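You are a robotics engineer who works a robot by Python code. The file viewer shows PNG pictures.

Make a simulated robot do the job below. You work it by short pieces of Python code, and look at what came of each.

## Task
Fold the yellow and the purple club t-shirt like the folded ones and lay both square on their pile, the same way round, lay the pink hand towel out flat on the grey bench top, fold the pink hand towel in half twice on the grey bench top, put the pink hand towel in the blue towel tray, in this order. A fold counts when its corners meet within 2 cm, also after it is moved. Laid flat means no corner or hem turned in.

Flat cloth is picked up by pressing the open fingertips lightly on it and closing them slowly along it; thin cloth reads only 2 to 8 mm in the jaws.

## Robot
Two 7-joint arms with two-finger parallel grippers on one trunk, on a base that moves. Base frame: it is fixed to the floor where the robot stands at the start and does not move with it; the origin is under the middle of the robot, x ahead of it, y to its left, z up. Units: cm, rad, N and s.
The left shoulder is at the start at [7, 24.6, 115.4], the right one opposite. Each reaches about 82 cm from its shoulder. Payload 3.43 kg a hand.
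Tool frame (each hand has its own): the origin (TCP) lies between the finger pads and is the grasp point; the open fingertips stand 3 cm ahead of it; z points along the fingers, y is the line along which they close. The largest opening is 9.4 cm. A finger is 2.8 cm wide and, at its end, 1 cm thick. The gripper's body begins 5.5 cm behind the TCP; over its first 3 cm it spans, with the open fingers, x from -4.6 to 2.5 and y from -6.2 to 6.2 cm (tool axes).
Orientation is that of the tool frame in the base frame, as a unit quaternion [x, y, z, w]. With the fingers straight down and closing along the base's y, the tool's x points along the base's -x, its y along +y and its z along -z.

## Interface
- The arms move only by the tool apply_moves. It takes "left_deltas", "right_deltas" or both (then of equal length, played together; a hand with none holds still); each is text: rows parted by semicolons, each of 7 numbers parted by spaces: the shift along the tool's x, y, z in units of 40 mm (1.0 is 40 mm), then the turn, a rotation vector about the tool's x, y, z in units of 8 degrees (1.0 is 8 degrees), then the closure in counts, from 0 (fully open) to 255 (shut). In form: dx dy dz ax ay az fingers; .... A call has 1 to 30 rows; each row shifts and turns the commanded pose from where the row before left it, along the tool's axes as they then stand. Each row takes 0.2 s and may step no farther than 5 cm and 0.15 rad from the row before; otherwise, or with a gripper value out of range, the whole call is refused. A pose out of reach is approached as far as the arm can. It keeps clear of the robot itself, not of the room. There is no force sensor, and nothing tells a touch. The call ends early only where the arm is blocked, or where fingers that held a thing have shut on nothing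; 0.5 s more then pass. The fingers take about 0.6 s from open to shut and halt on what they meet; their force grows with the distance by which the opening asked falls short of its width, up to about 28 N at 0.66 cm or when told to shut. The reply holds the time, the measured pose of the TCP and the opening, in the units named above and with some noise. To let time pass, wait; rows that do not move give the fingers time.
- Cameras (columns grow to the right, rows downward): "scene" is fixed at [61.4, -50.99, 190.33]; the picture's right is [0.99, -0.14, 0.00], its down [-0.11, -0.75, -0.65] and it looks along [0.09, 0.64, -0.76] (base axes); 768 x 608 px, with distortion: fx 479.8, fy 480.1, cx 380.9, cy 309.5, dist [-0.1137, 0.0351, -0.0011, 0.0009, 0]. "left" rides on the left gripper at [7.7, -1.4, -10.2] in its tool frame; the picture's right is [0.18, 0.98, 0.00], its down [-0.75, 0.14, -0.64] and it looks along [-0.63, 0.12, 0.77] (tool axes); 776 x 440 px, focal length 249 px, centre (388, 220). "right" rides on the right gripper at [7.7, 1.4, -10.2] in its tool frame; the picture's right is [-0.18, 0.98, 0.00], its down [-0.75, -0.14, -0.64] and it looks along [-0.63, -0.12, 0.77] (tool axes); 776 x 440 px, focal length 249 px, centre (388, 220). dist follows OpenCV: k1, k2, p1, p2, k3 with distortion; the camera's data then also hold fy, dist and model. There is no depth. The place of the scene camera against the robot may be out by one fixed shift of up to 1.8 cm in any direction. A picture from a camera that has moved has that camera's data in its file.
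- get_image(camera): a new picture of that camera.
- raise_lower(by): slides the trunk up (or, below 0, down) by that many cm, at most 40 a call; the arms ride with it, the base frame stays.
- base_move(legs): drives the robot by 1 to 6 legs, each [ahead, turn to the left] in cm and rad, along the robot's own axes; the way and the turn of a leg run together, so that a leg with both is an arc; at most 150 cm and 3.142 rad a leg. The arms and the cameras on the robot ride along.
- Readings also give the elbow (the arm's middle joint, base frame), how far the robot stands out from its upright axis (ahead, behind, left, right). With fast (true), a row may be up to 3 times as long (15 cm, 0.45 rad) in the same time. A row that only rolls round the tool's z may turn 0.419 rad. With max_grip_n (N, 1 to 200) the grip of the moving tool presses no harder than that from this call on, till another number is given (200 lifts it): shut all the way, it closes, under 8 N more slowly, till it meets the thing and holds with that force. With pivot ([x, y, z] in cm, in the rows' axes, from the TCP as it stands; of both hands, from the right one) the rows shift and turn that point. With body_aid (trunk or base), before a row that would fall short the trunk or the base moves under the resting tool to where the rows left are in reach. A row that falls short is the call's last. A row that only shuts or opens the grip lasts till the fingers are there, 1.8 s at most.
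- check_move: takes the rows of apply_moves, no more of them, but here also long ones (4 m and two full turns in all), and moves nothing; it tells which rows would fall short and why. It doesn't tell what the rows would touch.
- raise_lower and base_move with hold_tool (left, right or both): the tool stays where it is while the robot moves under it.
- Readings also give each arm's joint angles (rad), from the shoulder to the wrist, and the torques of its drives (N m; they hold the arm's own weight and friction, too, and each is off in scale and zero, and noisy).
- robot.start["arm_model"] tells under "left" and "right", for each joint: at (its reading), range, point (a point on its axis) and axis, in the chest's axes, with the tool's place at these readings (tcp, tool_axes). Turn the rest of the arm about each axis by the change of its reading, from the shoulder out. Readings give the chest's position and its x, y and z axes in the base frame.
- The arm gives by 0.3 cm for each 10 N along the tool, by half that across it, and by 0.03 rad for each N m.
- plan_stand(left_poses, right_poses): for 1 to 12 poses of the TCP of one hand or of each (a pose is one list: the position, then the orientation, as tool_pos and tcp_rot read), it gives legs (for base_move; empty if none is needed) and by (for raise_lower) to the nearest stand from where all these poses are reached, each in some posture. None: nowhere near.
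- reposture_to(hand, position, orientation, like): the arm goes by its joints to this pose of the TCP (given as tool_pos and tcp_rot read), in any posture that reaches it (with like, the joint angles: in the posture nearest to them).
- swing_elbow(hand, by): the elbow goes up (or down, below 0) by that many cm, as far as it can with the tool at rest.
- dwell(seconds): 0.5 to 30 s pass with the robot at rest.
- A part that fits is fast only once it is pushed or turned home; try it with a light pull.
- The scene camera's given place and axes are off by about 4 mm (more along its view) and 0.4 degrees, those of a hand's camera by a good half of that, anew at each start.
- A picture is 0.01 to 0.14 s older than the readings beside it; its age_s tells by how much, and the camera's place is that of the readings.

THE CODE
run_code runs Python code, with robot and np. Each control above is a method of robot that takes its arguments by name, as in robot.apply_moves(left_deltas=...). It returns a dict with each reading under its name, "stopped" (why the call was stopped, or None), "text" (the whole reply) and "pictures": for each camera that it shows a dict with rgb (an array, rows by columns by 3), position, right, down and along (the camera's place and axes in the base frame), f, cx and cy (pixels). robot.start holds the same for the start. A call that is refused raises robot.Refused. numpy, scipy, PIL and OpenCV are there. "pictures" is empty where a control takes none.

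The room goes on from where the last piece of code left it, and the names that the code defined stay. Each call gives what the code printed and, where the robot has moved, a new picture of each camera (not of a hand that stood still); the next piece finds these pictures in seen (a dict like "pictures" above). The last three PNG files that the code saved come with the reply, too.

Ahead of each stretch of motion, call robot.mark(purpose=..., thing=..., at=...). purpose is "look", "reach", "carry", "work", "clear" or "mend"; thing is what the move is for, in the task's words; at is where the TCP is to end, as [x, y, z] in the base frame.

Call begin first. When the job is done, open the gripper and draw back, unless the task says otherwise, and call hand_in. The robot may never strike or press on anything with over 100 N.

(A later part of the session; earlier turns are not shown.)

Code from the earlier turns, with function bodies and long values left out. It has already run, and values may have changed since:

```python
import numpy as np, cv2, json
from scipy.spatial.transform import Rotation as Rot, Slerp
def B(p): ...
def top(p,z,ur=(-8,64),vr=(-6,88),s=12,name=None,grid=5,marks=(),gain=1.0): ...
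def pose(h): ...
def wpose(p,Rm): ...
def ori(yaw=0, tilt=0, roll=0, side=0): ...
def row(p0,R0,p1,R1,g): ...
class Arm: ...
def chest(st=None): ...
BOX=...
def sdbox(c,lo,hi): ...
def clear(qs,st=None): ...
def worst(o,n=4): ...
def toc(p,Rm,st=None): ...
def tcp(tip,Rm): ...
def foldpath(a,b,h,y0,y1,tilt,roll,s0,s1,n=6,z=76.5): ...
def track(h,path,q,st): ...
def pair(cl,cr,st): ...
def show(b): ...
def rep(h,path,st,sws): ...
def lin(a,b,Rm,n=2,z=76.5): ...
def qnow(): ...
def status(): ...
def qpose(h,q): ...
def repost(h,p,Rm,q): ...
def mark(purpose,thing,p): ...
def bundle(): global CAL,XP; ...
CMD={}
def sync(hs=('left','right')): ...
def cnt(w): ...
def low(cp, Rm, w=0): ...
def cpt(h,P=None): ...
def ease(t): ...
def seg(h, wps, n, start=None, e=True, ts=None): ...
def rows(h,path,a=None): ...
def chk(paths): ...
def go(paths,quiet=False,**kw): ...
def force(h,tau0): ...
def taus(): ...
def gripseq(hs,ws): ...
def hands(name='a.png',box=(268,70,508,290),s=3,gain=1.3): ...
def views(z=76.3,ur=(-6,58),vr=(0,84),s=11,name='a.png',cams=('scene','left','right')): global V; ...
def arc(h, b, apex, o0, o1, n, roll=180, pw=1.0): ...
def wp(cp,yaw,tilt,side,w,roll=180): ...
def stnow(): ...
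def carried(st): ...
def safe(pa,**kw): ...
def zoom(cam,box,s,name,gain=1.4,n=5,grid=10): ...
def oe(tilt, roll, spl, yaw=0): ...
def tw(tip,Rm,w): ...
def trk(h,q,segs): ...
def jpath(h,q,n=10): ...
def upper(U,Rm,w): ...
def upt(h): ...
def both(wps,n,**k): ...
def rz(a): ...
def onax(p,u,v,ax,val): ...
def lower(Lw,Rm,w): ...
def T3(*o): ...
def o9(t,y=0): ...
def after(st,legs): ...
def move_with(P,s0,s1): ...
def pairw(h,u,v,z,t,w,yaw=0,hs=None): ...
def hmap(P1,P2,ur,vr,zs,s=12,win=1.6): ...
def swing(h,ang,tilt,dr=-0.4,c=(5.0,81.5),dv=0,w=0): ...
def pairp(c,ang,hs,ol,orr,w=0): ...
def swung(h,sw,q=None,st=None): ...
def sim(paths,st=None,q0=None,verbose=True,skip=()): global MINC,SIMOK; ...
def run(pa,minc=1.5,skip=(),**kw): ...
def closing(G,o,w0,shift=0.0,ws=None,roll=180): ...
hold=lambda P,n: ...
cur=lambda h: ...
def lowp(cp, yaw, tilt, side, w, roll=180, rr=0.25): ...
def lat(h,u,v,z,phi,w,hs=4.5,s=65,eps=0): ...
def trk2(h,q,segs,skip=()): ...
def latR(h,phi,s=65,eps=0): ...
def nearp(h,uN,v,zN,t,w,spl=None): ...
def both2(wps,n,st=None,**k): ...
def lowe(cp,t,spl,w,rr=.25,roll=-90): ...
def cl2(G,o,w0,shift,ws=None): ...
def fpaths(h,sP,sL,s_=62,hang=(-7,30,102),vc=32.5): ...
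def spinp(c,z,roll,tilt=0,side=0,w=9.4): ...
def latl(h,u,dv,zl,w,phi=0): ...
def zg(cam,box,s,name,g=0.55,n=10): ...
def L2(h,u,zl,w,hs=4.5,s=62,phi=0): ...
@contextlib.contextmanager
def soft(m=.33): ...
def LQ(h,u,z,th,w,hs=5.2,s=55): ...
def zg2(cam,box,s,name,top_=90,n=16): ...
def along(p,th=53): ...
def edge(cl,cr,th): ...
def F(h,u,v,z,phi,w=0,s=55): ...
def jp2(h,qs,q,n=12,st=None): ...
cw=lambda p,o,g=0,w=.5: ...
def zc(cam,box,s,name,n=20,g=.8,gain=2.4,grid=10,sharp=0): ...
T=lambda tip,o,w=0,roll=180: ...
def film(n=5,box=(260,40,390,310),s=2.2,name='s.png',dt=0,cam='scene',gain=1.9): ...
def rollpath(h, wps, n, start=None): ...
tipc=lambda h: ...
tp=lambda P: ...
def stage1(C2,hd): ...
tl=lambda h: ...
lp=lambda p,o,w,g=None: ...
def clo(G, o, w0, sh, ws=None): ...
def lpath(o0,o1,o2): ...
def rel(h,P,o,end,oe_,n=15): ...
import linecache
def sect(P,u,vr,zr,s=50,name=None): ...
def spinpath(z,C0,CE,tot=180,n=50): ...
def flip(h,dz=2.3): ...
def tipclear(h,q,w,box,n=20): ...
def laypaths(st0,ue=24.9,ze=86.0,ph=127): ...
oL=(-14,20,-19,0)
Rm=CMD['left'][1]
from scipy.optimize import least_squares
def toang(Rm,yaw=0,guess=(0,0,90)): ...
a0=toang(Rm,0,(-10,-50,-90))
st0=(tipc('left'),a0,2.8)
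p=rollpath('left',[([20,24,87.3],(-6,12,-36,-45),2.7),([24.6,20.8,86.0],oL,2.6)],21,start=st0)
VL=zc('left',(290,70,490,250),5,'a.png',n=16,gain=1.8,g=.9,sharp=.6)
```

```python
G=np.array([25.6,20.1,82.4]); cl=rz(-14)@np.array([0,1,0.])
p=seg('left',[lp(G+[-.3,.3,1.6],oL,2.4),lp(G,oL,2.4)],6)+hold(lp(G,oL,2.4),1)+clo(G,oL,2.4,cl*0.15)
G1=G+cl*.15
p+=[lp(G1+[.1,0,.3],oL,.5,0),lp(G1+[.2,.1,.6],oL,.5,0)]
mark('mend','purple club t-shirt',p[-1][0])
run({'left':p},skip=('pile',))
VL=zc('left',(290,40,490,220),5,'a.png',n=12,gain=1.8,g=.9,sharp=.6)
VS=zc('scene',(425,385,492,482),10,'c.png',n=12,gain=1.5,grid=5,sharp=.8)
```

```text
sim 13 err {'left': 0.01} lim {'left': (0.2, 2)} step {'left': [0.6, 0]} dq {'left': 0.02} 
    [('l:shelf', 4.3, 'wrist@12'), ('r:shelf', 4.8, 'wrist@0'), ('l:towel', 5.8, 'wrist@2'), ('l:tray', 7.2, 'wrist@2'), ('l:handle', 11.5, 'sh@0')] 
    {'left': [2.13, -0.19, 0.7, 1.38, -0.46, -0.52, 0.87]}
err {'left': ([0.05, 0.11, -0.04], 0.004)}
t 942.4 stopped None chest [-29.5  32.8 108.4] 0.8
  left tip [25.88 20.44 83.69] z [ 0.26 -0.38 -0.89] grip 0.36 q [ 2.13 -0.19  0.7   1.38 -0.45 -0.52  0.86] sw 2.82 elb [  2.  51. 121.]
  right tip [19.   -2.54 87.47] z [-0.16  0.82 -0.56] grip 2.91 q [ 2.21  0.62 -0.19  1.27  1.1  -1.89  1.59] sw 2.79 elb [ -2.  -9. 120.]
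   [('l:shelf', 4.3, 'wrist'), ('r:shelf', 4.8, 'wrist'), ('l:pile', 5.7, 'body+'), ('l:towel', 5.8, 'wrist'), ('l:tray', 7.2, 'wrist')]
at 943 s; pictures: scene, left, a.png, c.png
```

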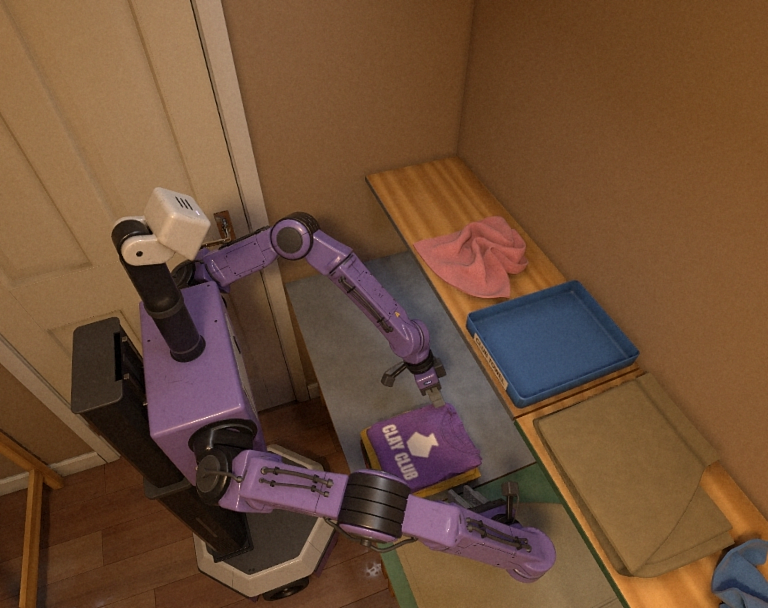

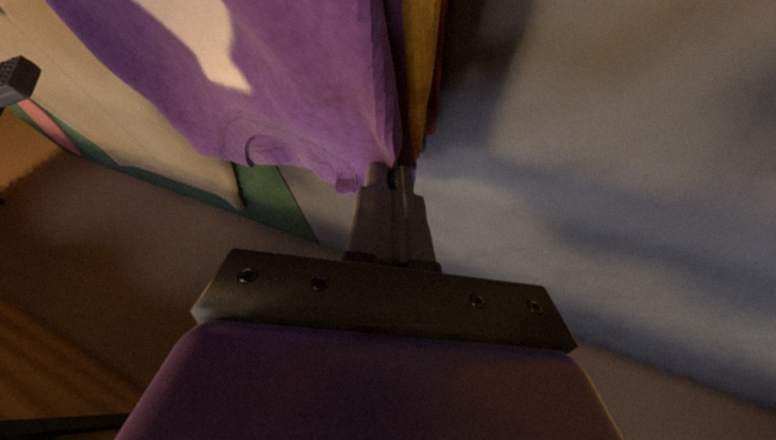

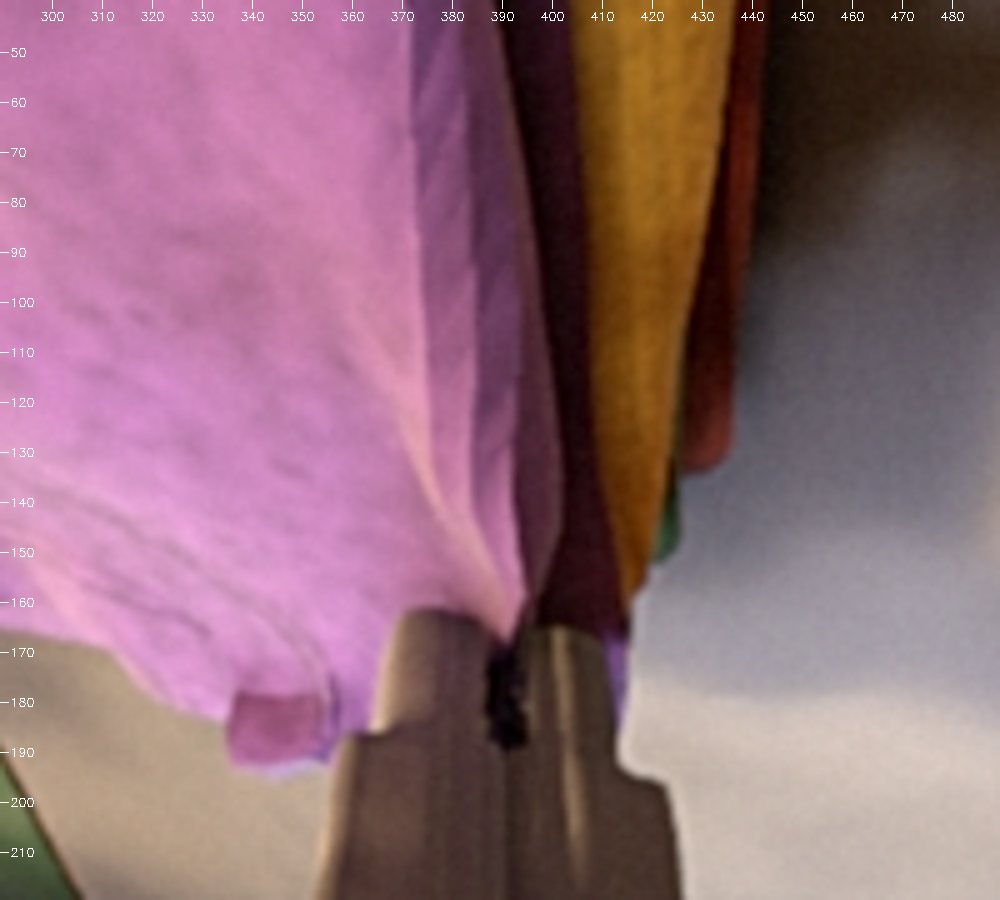

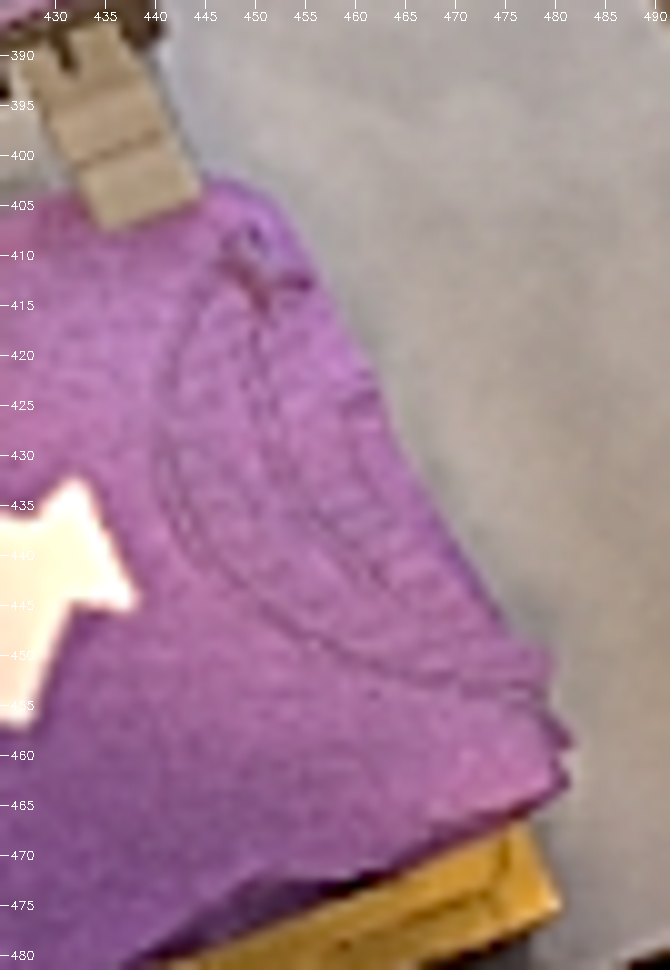

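```python
oL2=(-12,22,-19,0)
p=seg('left',[lp(G1+[.8,0,1.3],oL2,.5,0),lp(G1+[1.5,-.2,.6],oL2,.5,0)],7)
run({'left':p},skip=('pile',))
VL=zc('left',(290,40,490,220),5,'a.png',n=12,gain=1.8,g=.9,sharp=.6)
VS=zc('scene',(425,385,492,482),10,'c.png',n=12,gain=1.5,grid=5,sharp=.8); top(VS,83,(0,34),(-4,26),26,'b.png')
```

```text
sim 7 err {'left': 0} lim {'left': (0.17, 2)} step {'left': [0.4, 0.017]} dq {'left': 0.02} 
    [('l:shelf', 4.2, 'wrist@6'), ('r:shelf', 4.8, 'wrist@0'), ('l:towel', 5.7, 'wrist@6'), ('l:tray', 6.9, 'wrist@6'), ('l:handle', 11.5, 'sh@3')] 
    {'left': [2.14, -0.23, 0.66, 1.35, -0.45, -0.48, 0.9]}
err {'left': ([0.01, 0.05, 0.06], 0.003)}
t 944.5 stopped None chest [-29.5  32.8 108.4] 0.8
  left tip [27.14 20.1  83.82] z [ 0.3  -0.37 -0.88] grip 0.36 q [ 2.14 -0.23  0.66  1.34 -0.45 -0.49  0.9 ] sw 2.88 elb [  2.  49. 121.]
  right tip [19.02 -2.53 87.47] z [-0.16  0.82 -0.56] grip 2.91 q [ 2.21  0.62 -0.19  1.27  1.1  -1.89  1.59] sw 2.79 elb [ -2.  -9. 120.]
   [('l:shelf', 4.1, 'wrist'), ('r:shelf', 4.8, 'wrist'), ('l:pile', 5.6, 'body+'), ('l:towel', 5.6, 'wrist'), ('l:tray', 6.8, 'wrist')]
at 949 s; pictures: scene, left, a.png, c.png, b.png
```

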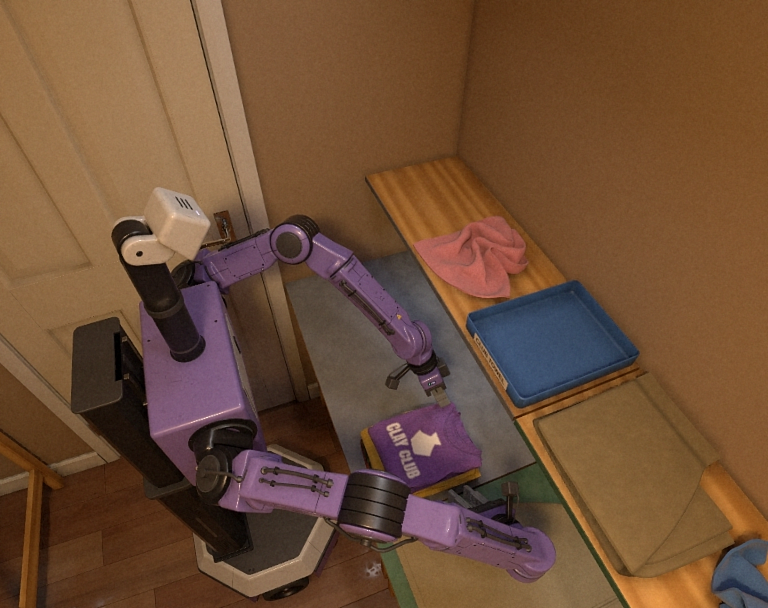

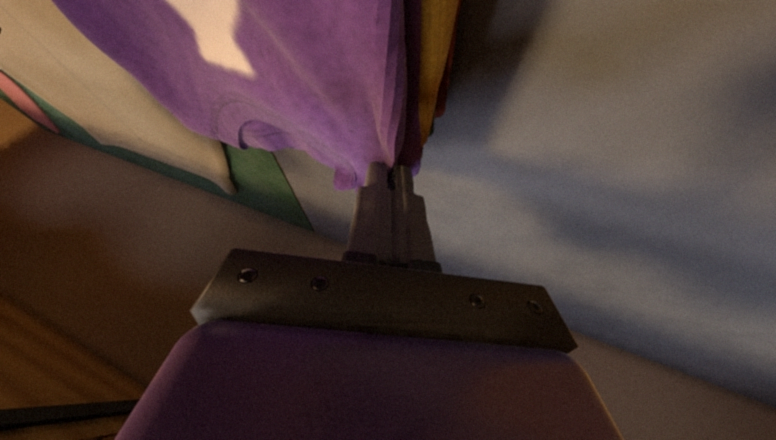

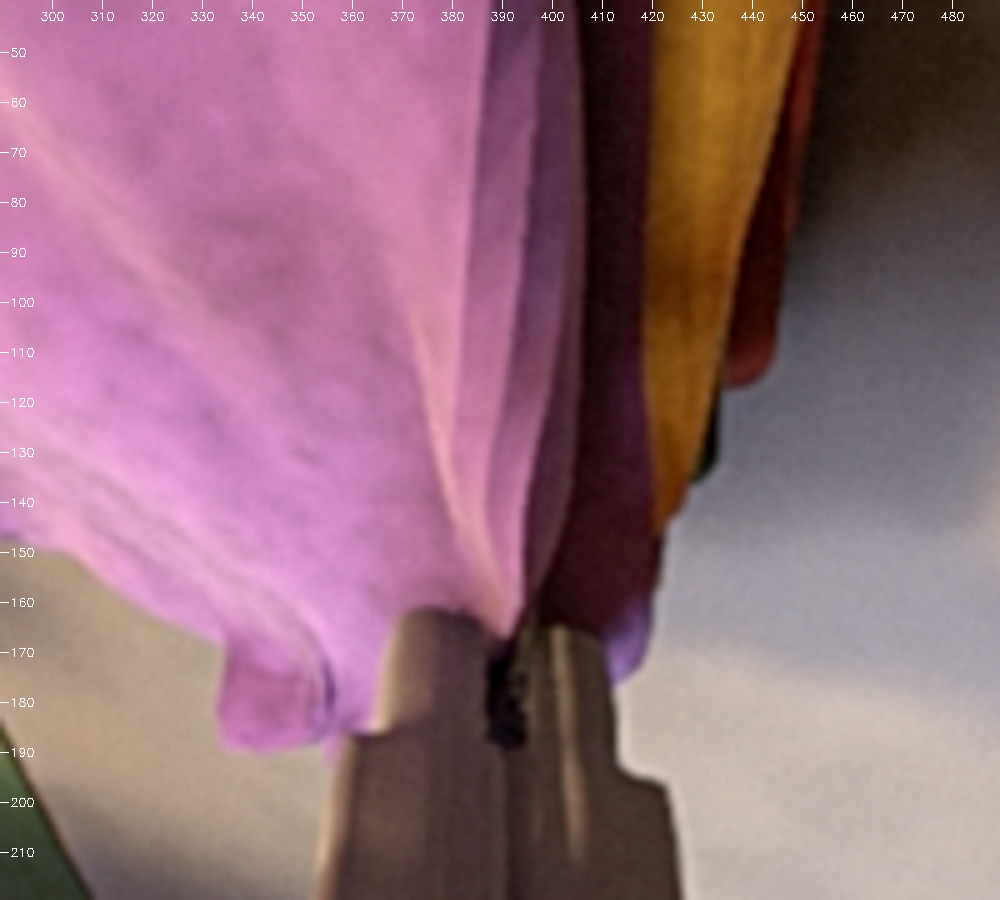

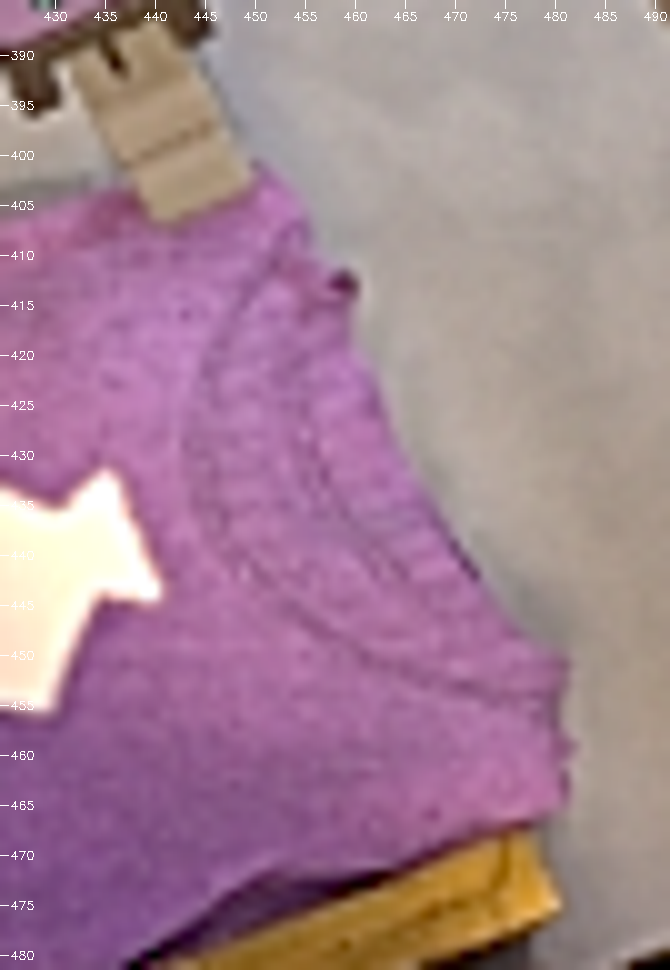

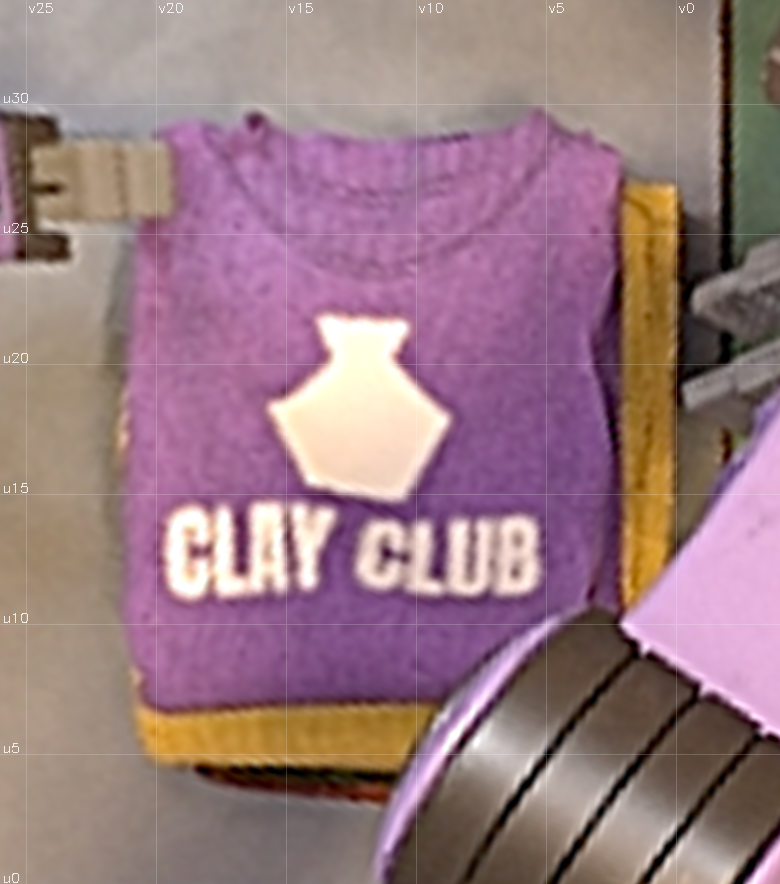

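```python
G2=G1+[1.2,-.2,.15]
p=seg('left',[lp(G2,oL2,.5,0)],2)+[lp(G2+cl*.3,oL2,1.3),lp(G2+cl*.7+[0,0,.1],oL2,2.1)]
p+=seg('left',[lp(G2+[0,2.2,1.0],oL2,2.3),lp([23.5,24,86.5],oL2,2.6)],9,start=p[-1],ts=[0,.45,1])
mark('clear','purple club t-shirt',p[-1][0])
run({'left':p},skip=('pile',))
VL=zc('left',(230,60,410,220),5.5,'a.png',n=12,gain=1.8,g=.9,sharp=.6)
VS=zc('scene',(425,385,492,482),10,'c.png',n=16,gain=1.5,grid=5,sharp=.8); top(VS,83,(0,34),(-4,26),26,'b.png')
```

```text
sim 13 err {'left': 0.01} lim {'left': (0.16, 2)} step {'left': [1.3, 0]} dq {'left': 0.05} 
    [('l:shelf', 4.1, 'wrist@7'), ('r:shelf', 4.8, 'wrist@0'), ('l:towel', 5.6, 'wrist@7'), ('l:tray', 7.1, 'wrist@0'), ('l:handle', 11.5, 'sh@12')] 
    {'left': [2.35, -0.11, 0.67, 1.64, -0.46, -0.41, 0.91]}
err {'left': ([-0.02, 0.07, 0.0], 0.003)}
t 952.5 stopped None chest [-29.5  32.8 108.4] 0.8
  left tip [23.48 24.08 87.61] z [ 0.3  -0.37 -0.88] grip 2.66 q [ 2.35 -0.12  0.66  1.64 -0.44 -0.41  0.9 ] sw 2.92 elb [ -1.  53. 127.]
  right tip [18.99 -2.54 87.48] z [-0.16  0.82 -0.55] grip 2.91 q [ 2.21  0.62 -0.19  1.27  1.1  -1.89  1.59] sw 2.79 elb [ -2.  -9. 120.]
   [('r:shelf', 4.8, 'wrist'), ('l:shelf', 6.7, 'box'), ('l:towel', 7.8, 'wrist'), ('l:tray', 9.9, 'box'), ('l:pile', 10.2, 'body-')]
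at 952 s; pictures: scene, left, a.png, c.png, b.png
```

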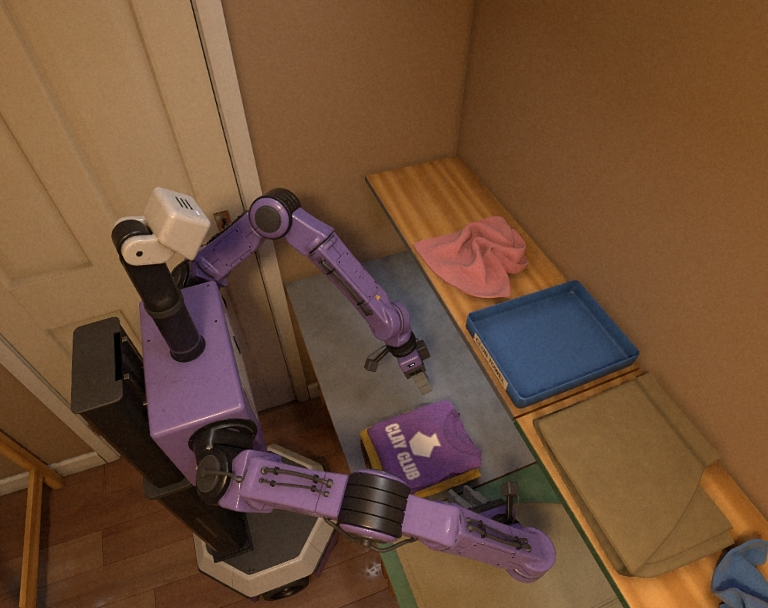

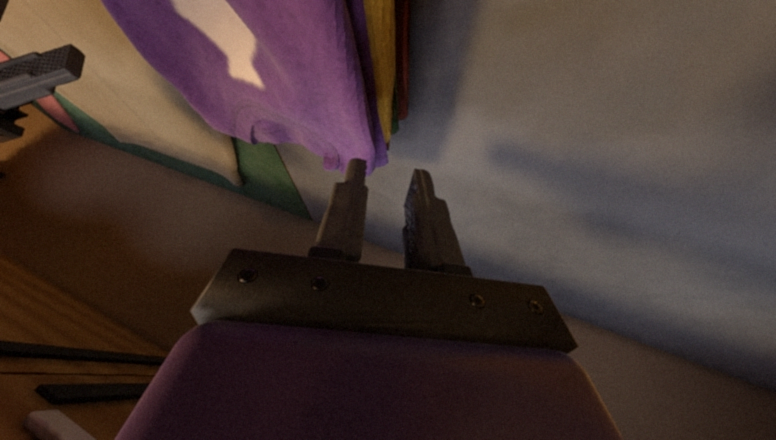

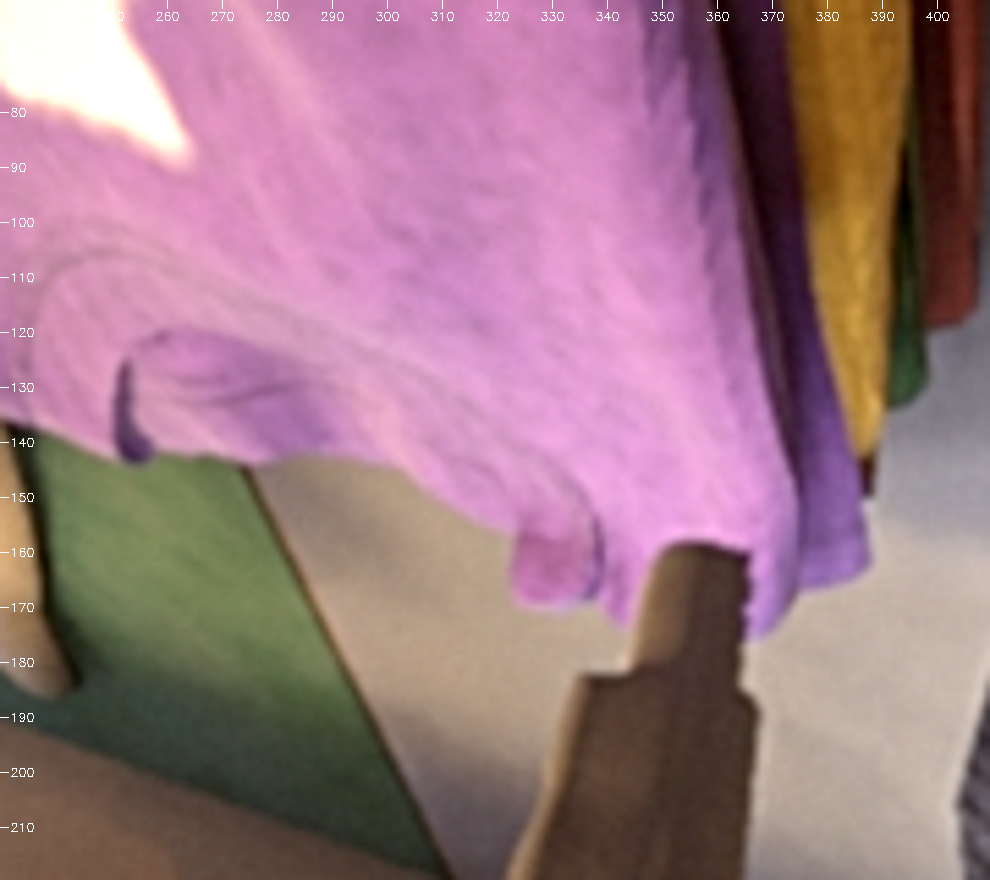

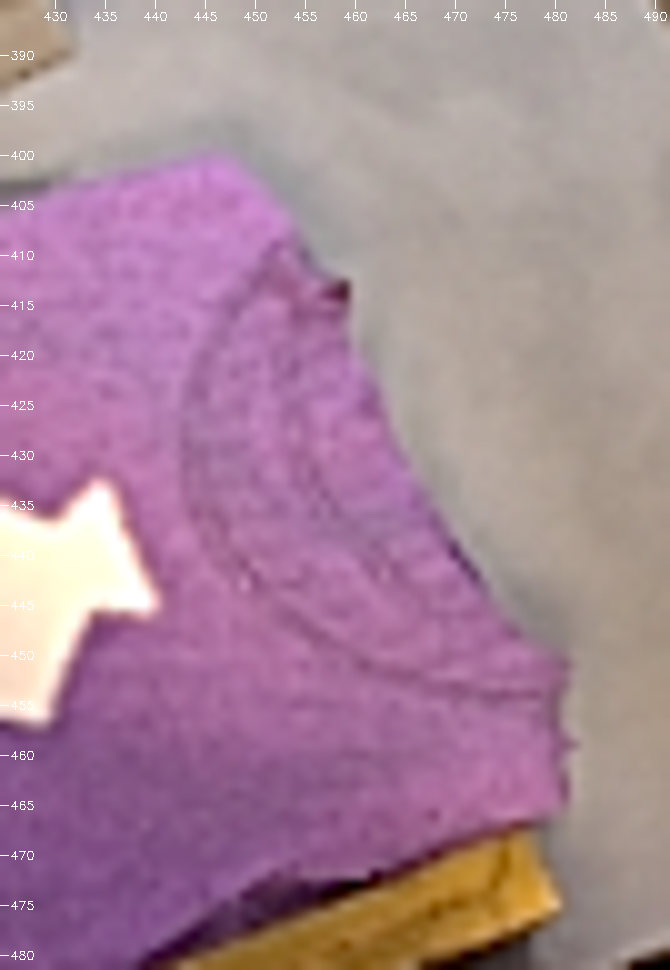

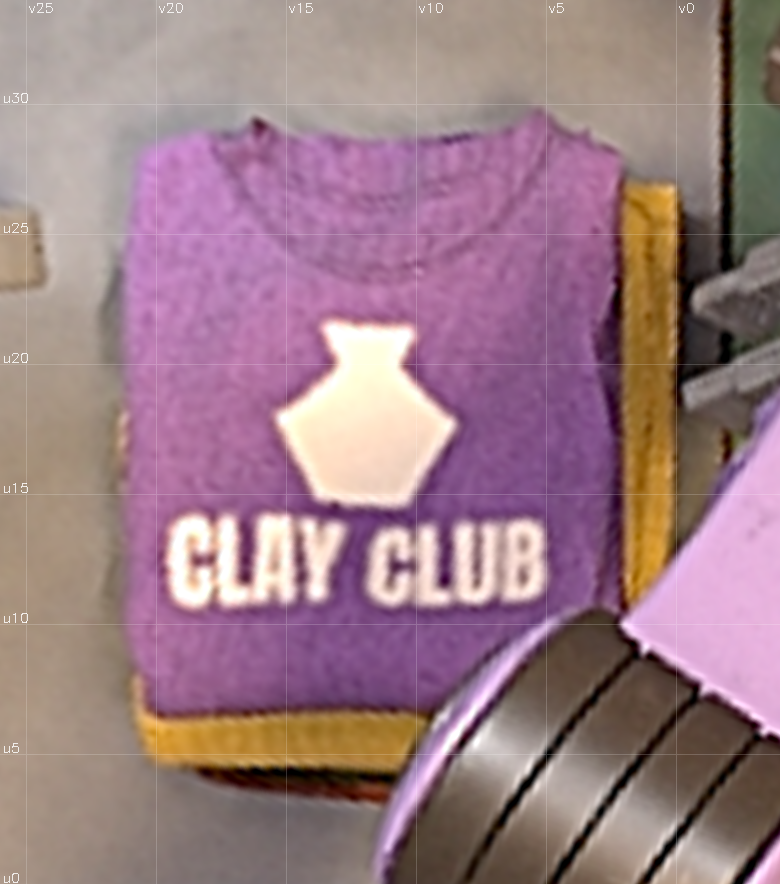

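```python
print('L shoulder',T3((VL,367,175),(VS,446,400)),'L hem',onax(VL,388,163,2,81.3).round(1))
print('red corner',[onax(VL,407,117,2,z).round(1) for z in(76,76.5,77)],'green',[onax(VL,398,131,2,z).round(1) for z in(78,78.5,79)],'yellow',[onax(VL,388,150,2,z).round(1) for z in(80.5,81)])
VR=zc('right',(250,0,560,215),4,'a.png',n=10,gain=1.5,g=.9)
VS=zc('scene',(352,392,492,482),8,'b.png',n=16,gain=1.6,grid=5,sharp=.6)
VL=zc('left',(300,0,430,190),5,'c.png',n=10,gain=2.2)
```

```text
L shoulder (array([27.8, 20.4, 83.8]), [0.18, 0.18]) L hem [28.6 21.4 81.3]
red corner [array([27.2, 21.3, 76. ]), array([26.9, 21.4, 76.5]), array([26.5, 21.6, 77. ])] green [array([27.5, 21.1, 78. ]), array([27.1, 21.3, 78.5]), array([26.7, 21.5, 79. ])] yellow [array([27.8, 21.1, 80.5]), array([27.3, 21.3, 81. ])]
at 952 s; pictures: a.png, b.png, c.png
```

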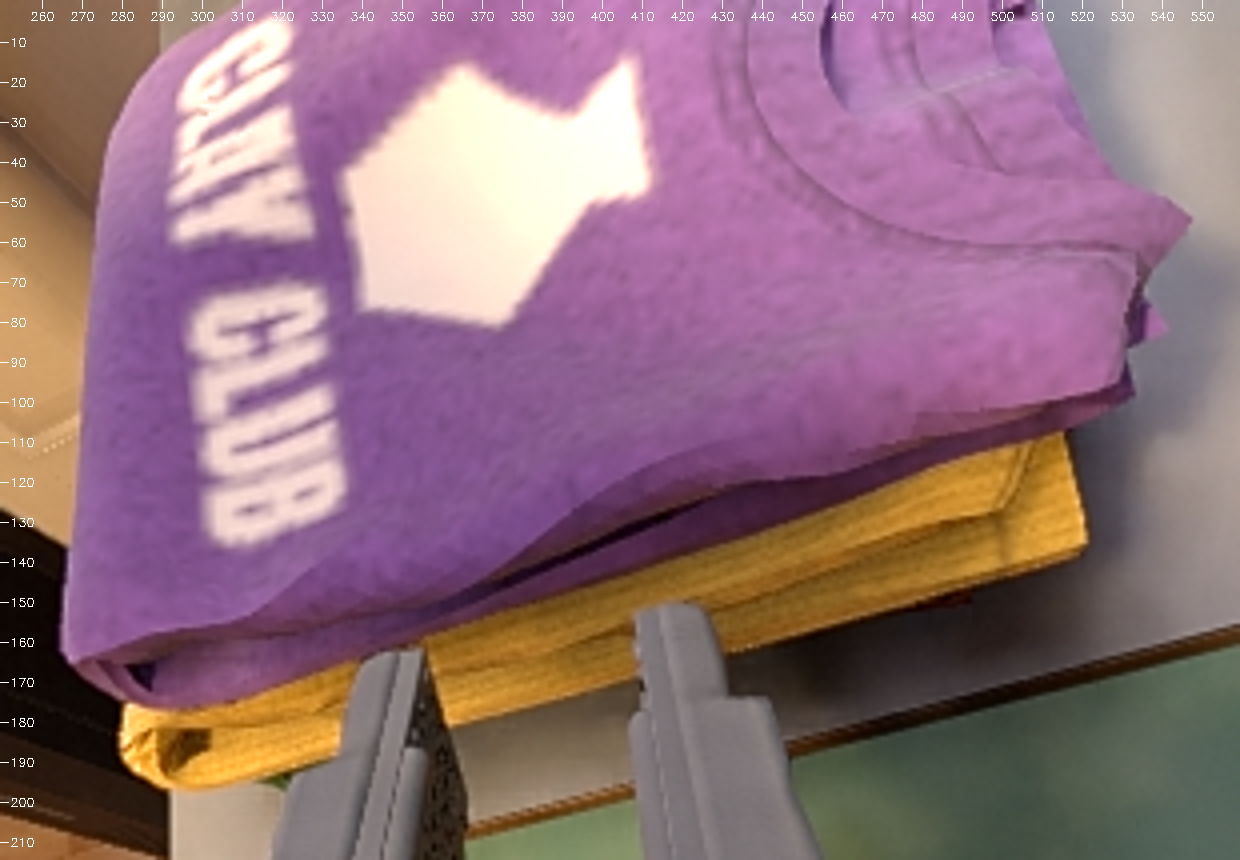

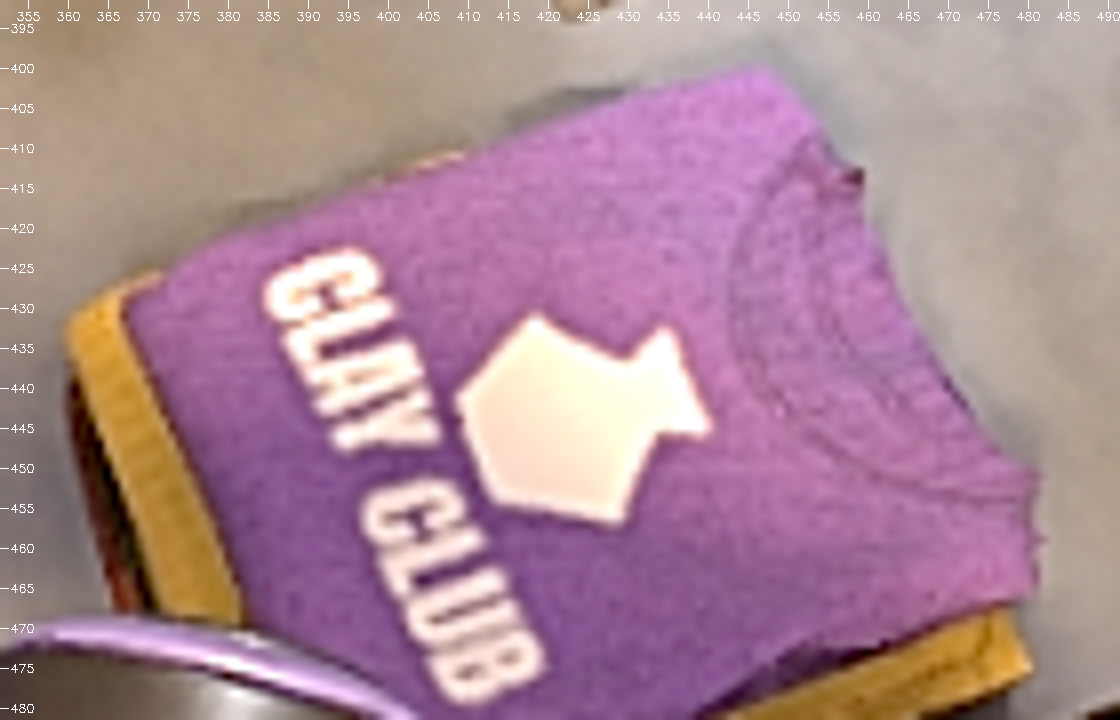

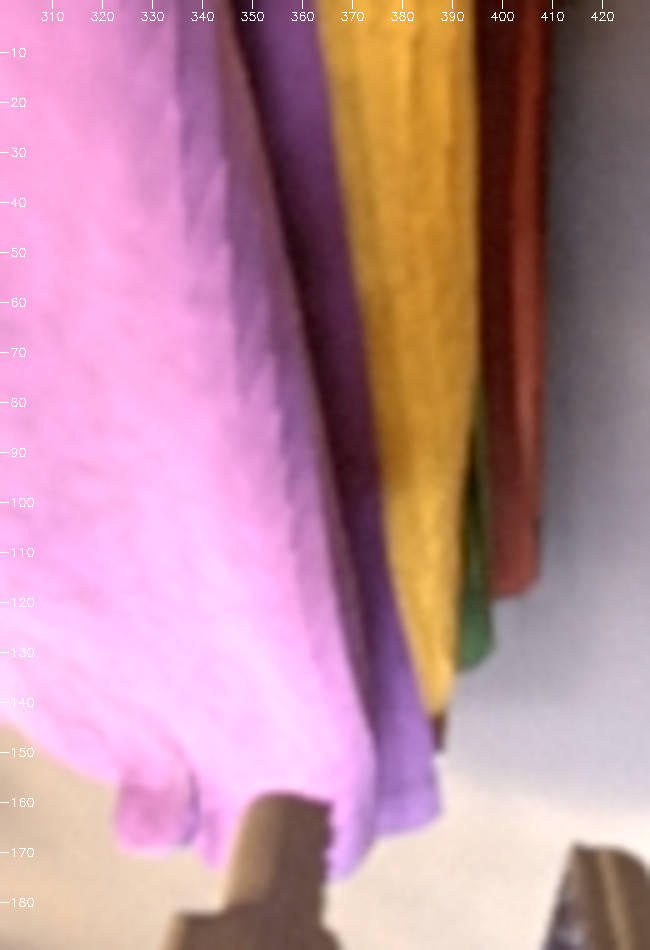

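```python
VS=zc('scene',(405,205,535,305),10,'a.png',n=30,gain=1.35,g=1.0,grid=5,sharp=1.0)
top(VS,110.3,(26,60),(20,60),28,'b.png',grid=2)
top(VS,114.5,(26,62),(-4,28),26,'c.png',grid=2)
print(BOX)
ks=sorted([k for k in linecache.cache if k.startswith('code')],key=lambda k:int(k[4:]))
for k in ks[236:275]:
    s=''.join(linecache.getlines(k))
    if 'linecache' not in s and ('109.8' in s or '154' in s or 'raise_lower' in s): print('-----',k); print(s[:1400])
```

```text
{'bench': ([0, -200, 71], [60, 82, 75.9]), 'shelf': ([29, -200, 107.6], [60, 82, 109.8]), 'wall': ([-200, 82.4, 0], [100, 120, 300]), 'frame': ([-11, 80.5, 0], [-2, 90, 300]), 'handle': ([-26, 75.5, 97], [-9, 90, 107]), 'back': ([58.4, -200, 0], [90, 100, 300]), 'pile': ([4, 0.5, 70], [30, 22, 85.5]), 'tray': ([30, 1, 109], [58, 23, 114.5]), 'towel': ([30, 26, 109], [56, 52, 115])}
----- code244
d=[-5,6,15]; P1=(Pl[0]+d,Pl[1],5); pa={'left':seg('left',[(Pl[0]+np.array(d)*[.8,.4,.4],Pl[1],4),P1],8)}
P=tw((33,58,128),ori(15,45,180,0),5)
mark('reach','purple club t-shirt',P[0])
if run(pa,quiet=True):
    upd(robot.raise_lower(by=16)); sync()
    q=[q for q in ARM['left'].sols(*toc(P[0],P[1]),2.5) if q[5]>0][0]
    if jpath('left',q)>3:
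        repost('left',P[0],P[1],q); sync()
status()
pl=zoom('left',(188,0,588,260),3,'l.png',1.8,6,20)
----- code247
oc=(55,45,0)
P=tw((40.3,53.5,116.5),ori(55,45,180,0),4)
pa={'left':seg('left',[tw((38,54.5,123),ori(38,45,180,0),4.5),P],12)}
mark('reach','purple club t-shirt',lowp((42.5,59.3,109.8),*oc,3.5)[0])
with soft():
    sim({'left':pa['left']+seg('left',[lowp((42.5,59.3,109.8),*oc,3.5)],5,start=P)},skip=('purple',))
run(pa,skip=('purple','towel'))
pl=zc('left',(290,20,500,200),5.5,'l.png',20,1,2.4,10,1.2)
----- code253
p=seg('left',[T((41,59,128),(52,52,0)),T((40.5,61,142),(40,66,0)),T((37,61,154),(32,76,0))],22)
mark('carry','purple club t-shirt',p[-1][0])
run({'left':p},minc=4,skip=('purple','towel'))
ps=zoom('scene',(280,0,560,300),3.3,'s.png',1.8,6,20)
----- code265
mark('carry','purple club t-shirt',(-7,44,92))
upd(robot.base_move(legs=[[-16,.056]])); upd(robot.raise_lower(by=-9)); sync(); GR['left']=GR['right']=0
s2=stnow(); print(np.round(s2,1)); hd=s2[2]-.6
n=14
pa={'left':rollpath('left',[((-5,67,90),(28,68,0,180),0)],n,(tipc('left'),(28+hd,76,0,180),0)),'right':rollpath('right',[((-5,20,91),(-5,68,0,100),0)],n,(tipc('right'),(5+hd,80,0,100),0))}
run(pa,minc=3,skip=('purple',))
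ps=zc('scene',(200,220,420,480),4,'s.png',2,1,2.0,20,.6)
at 952 s; pictures: a.png, b.png, c.png
```

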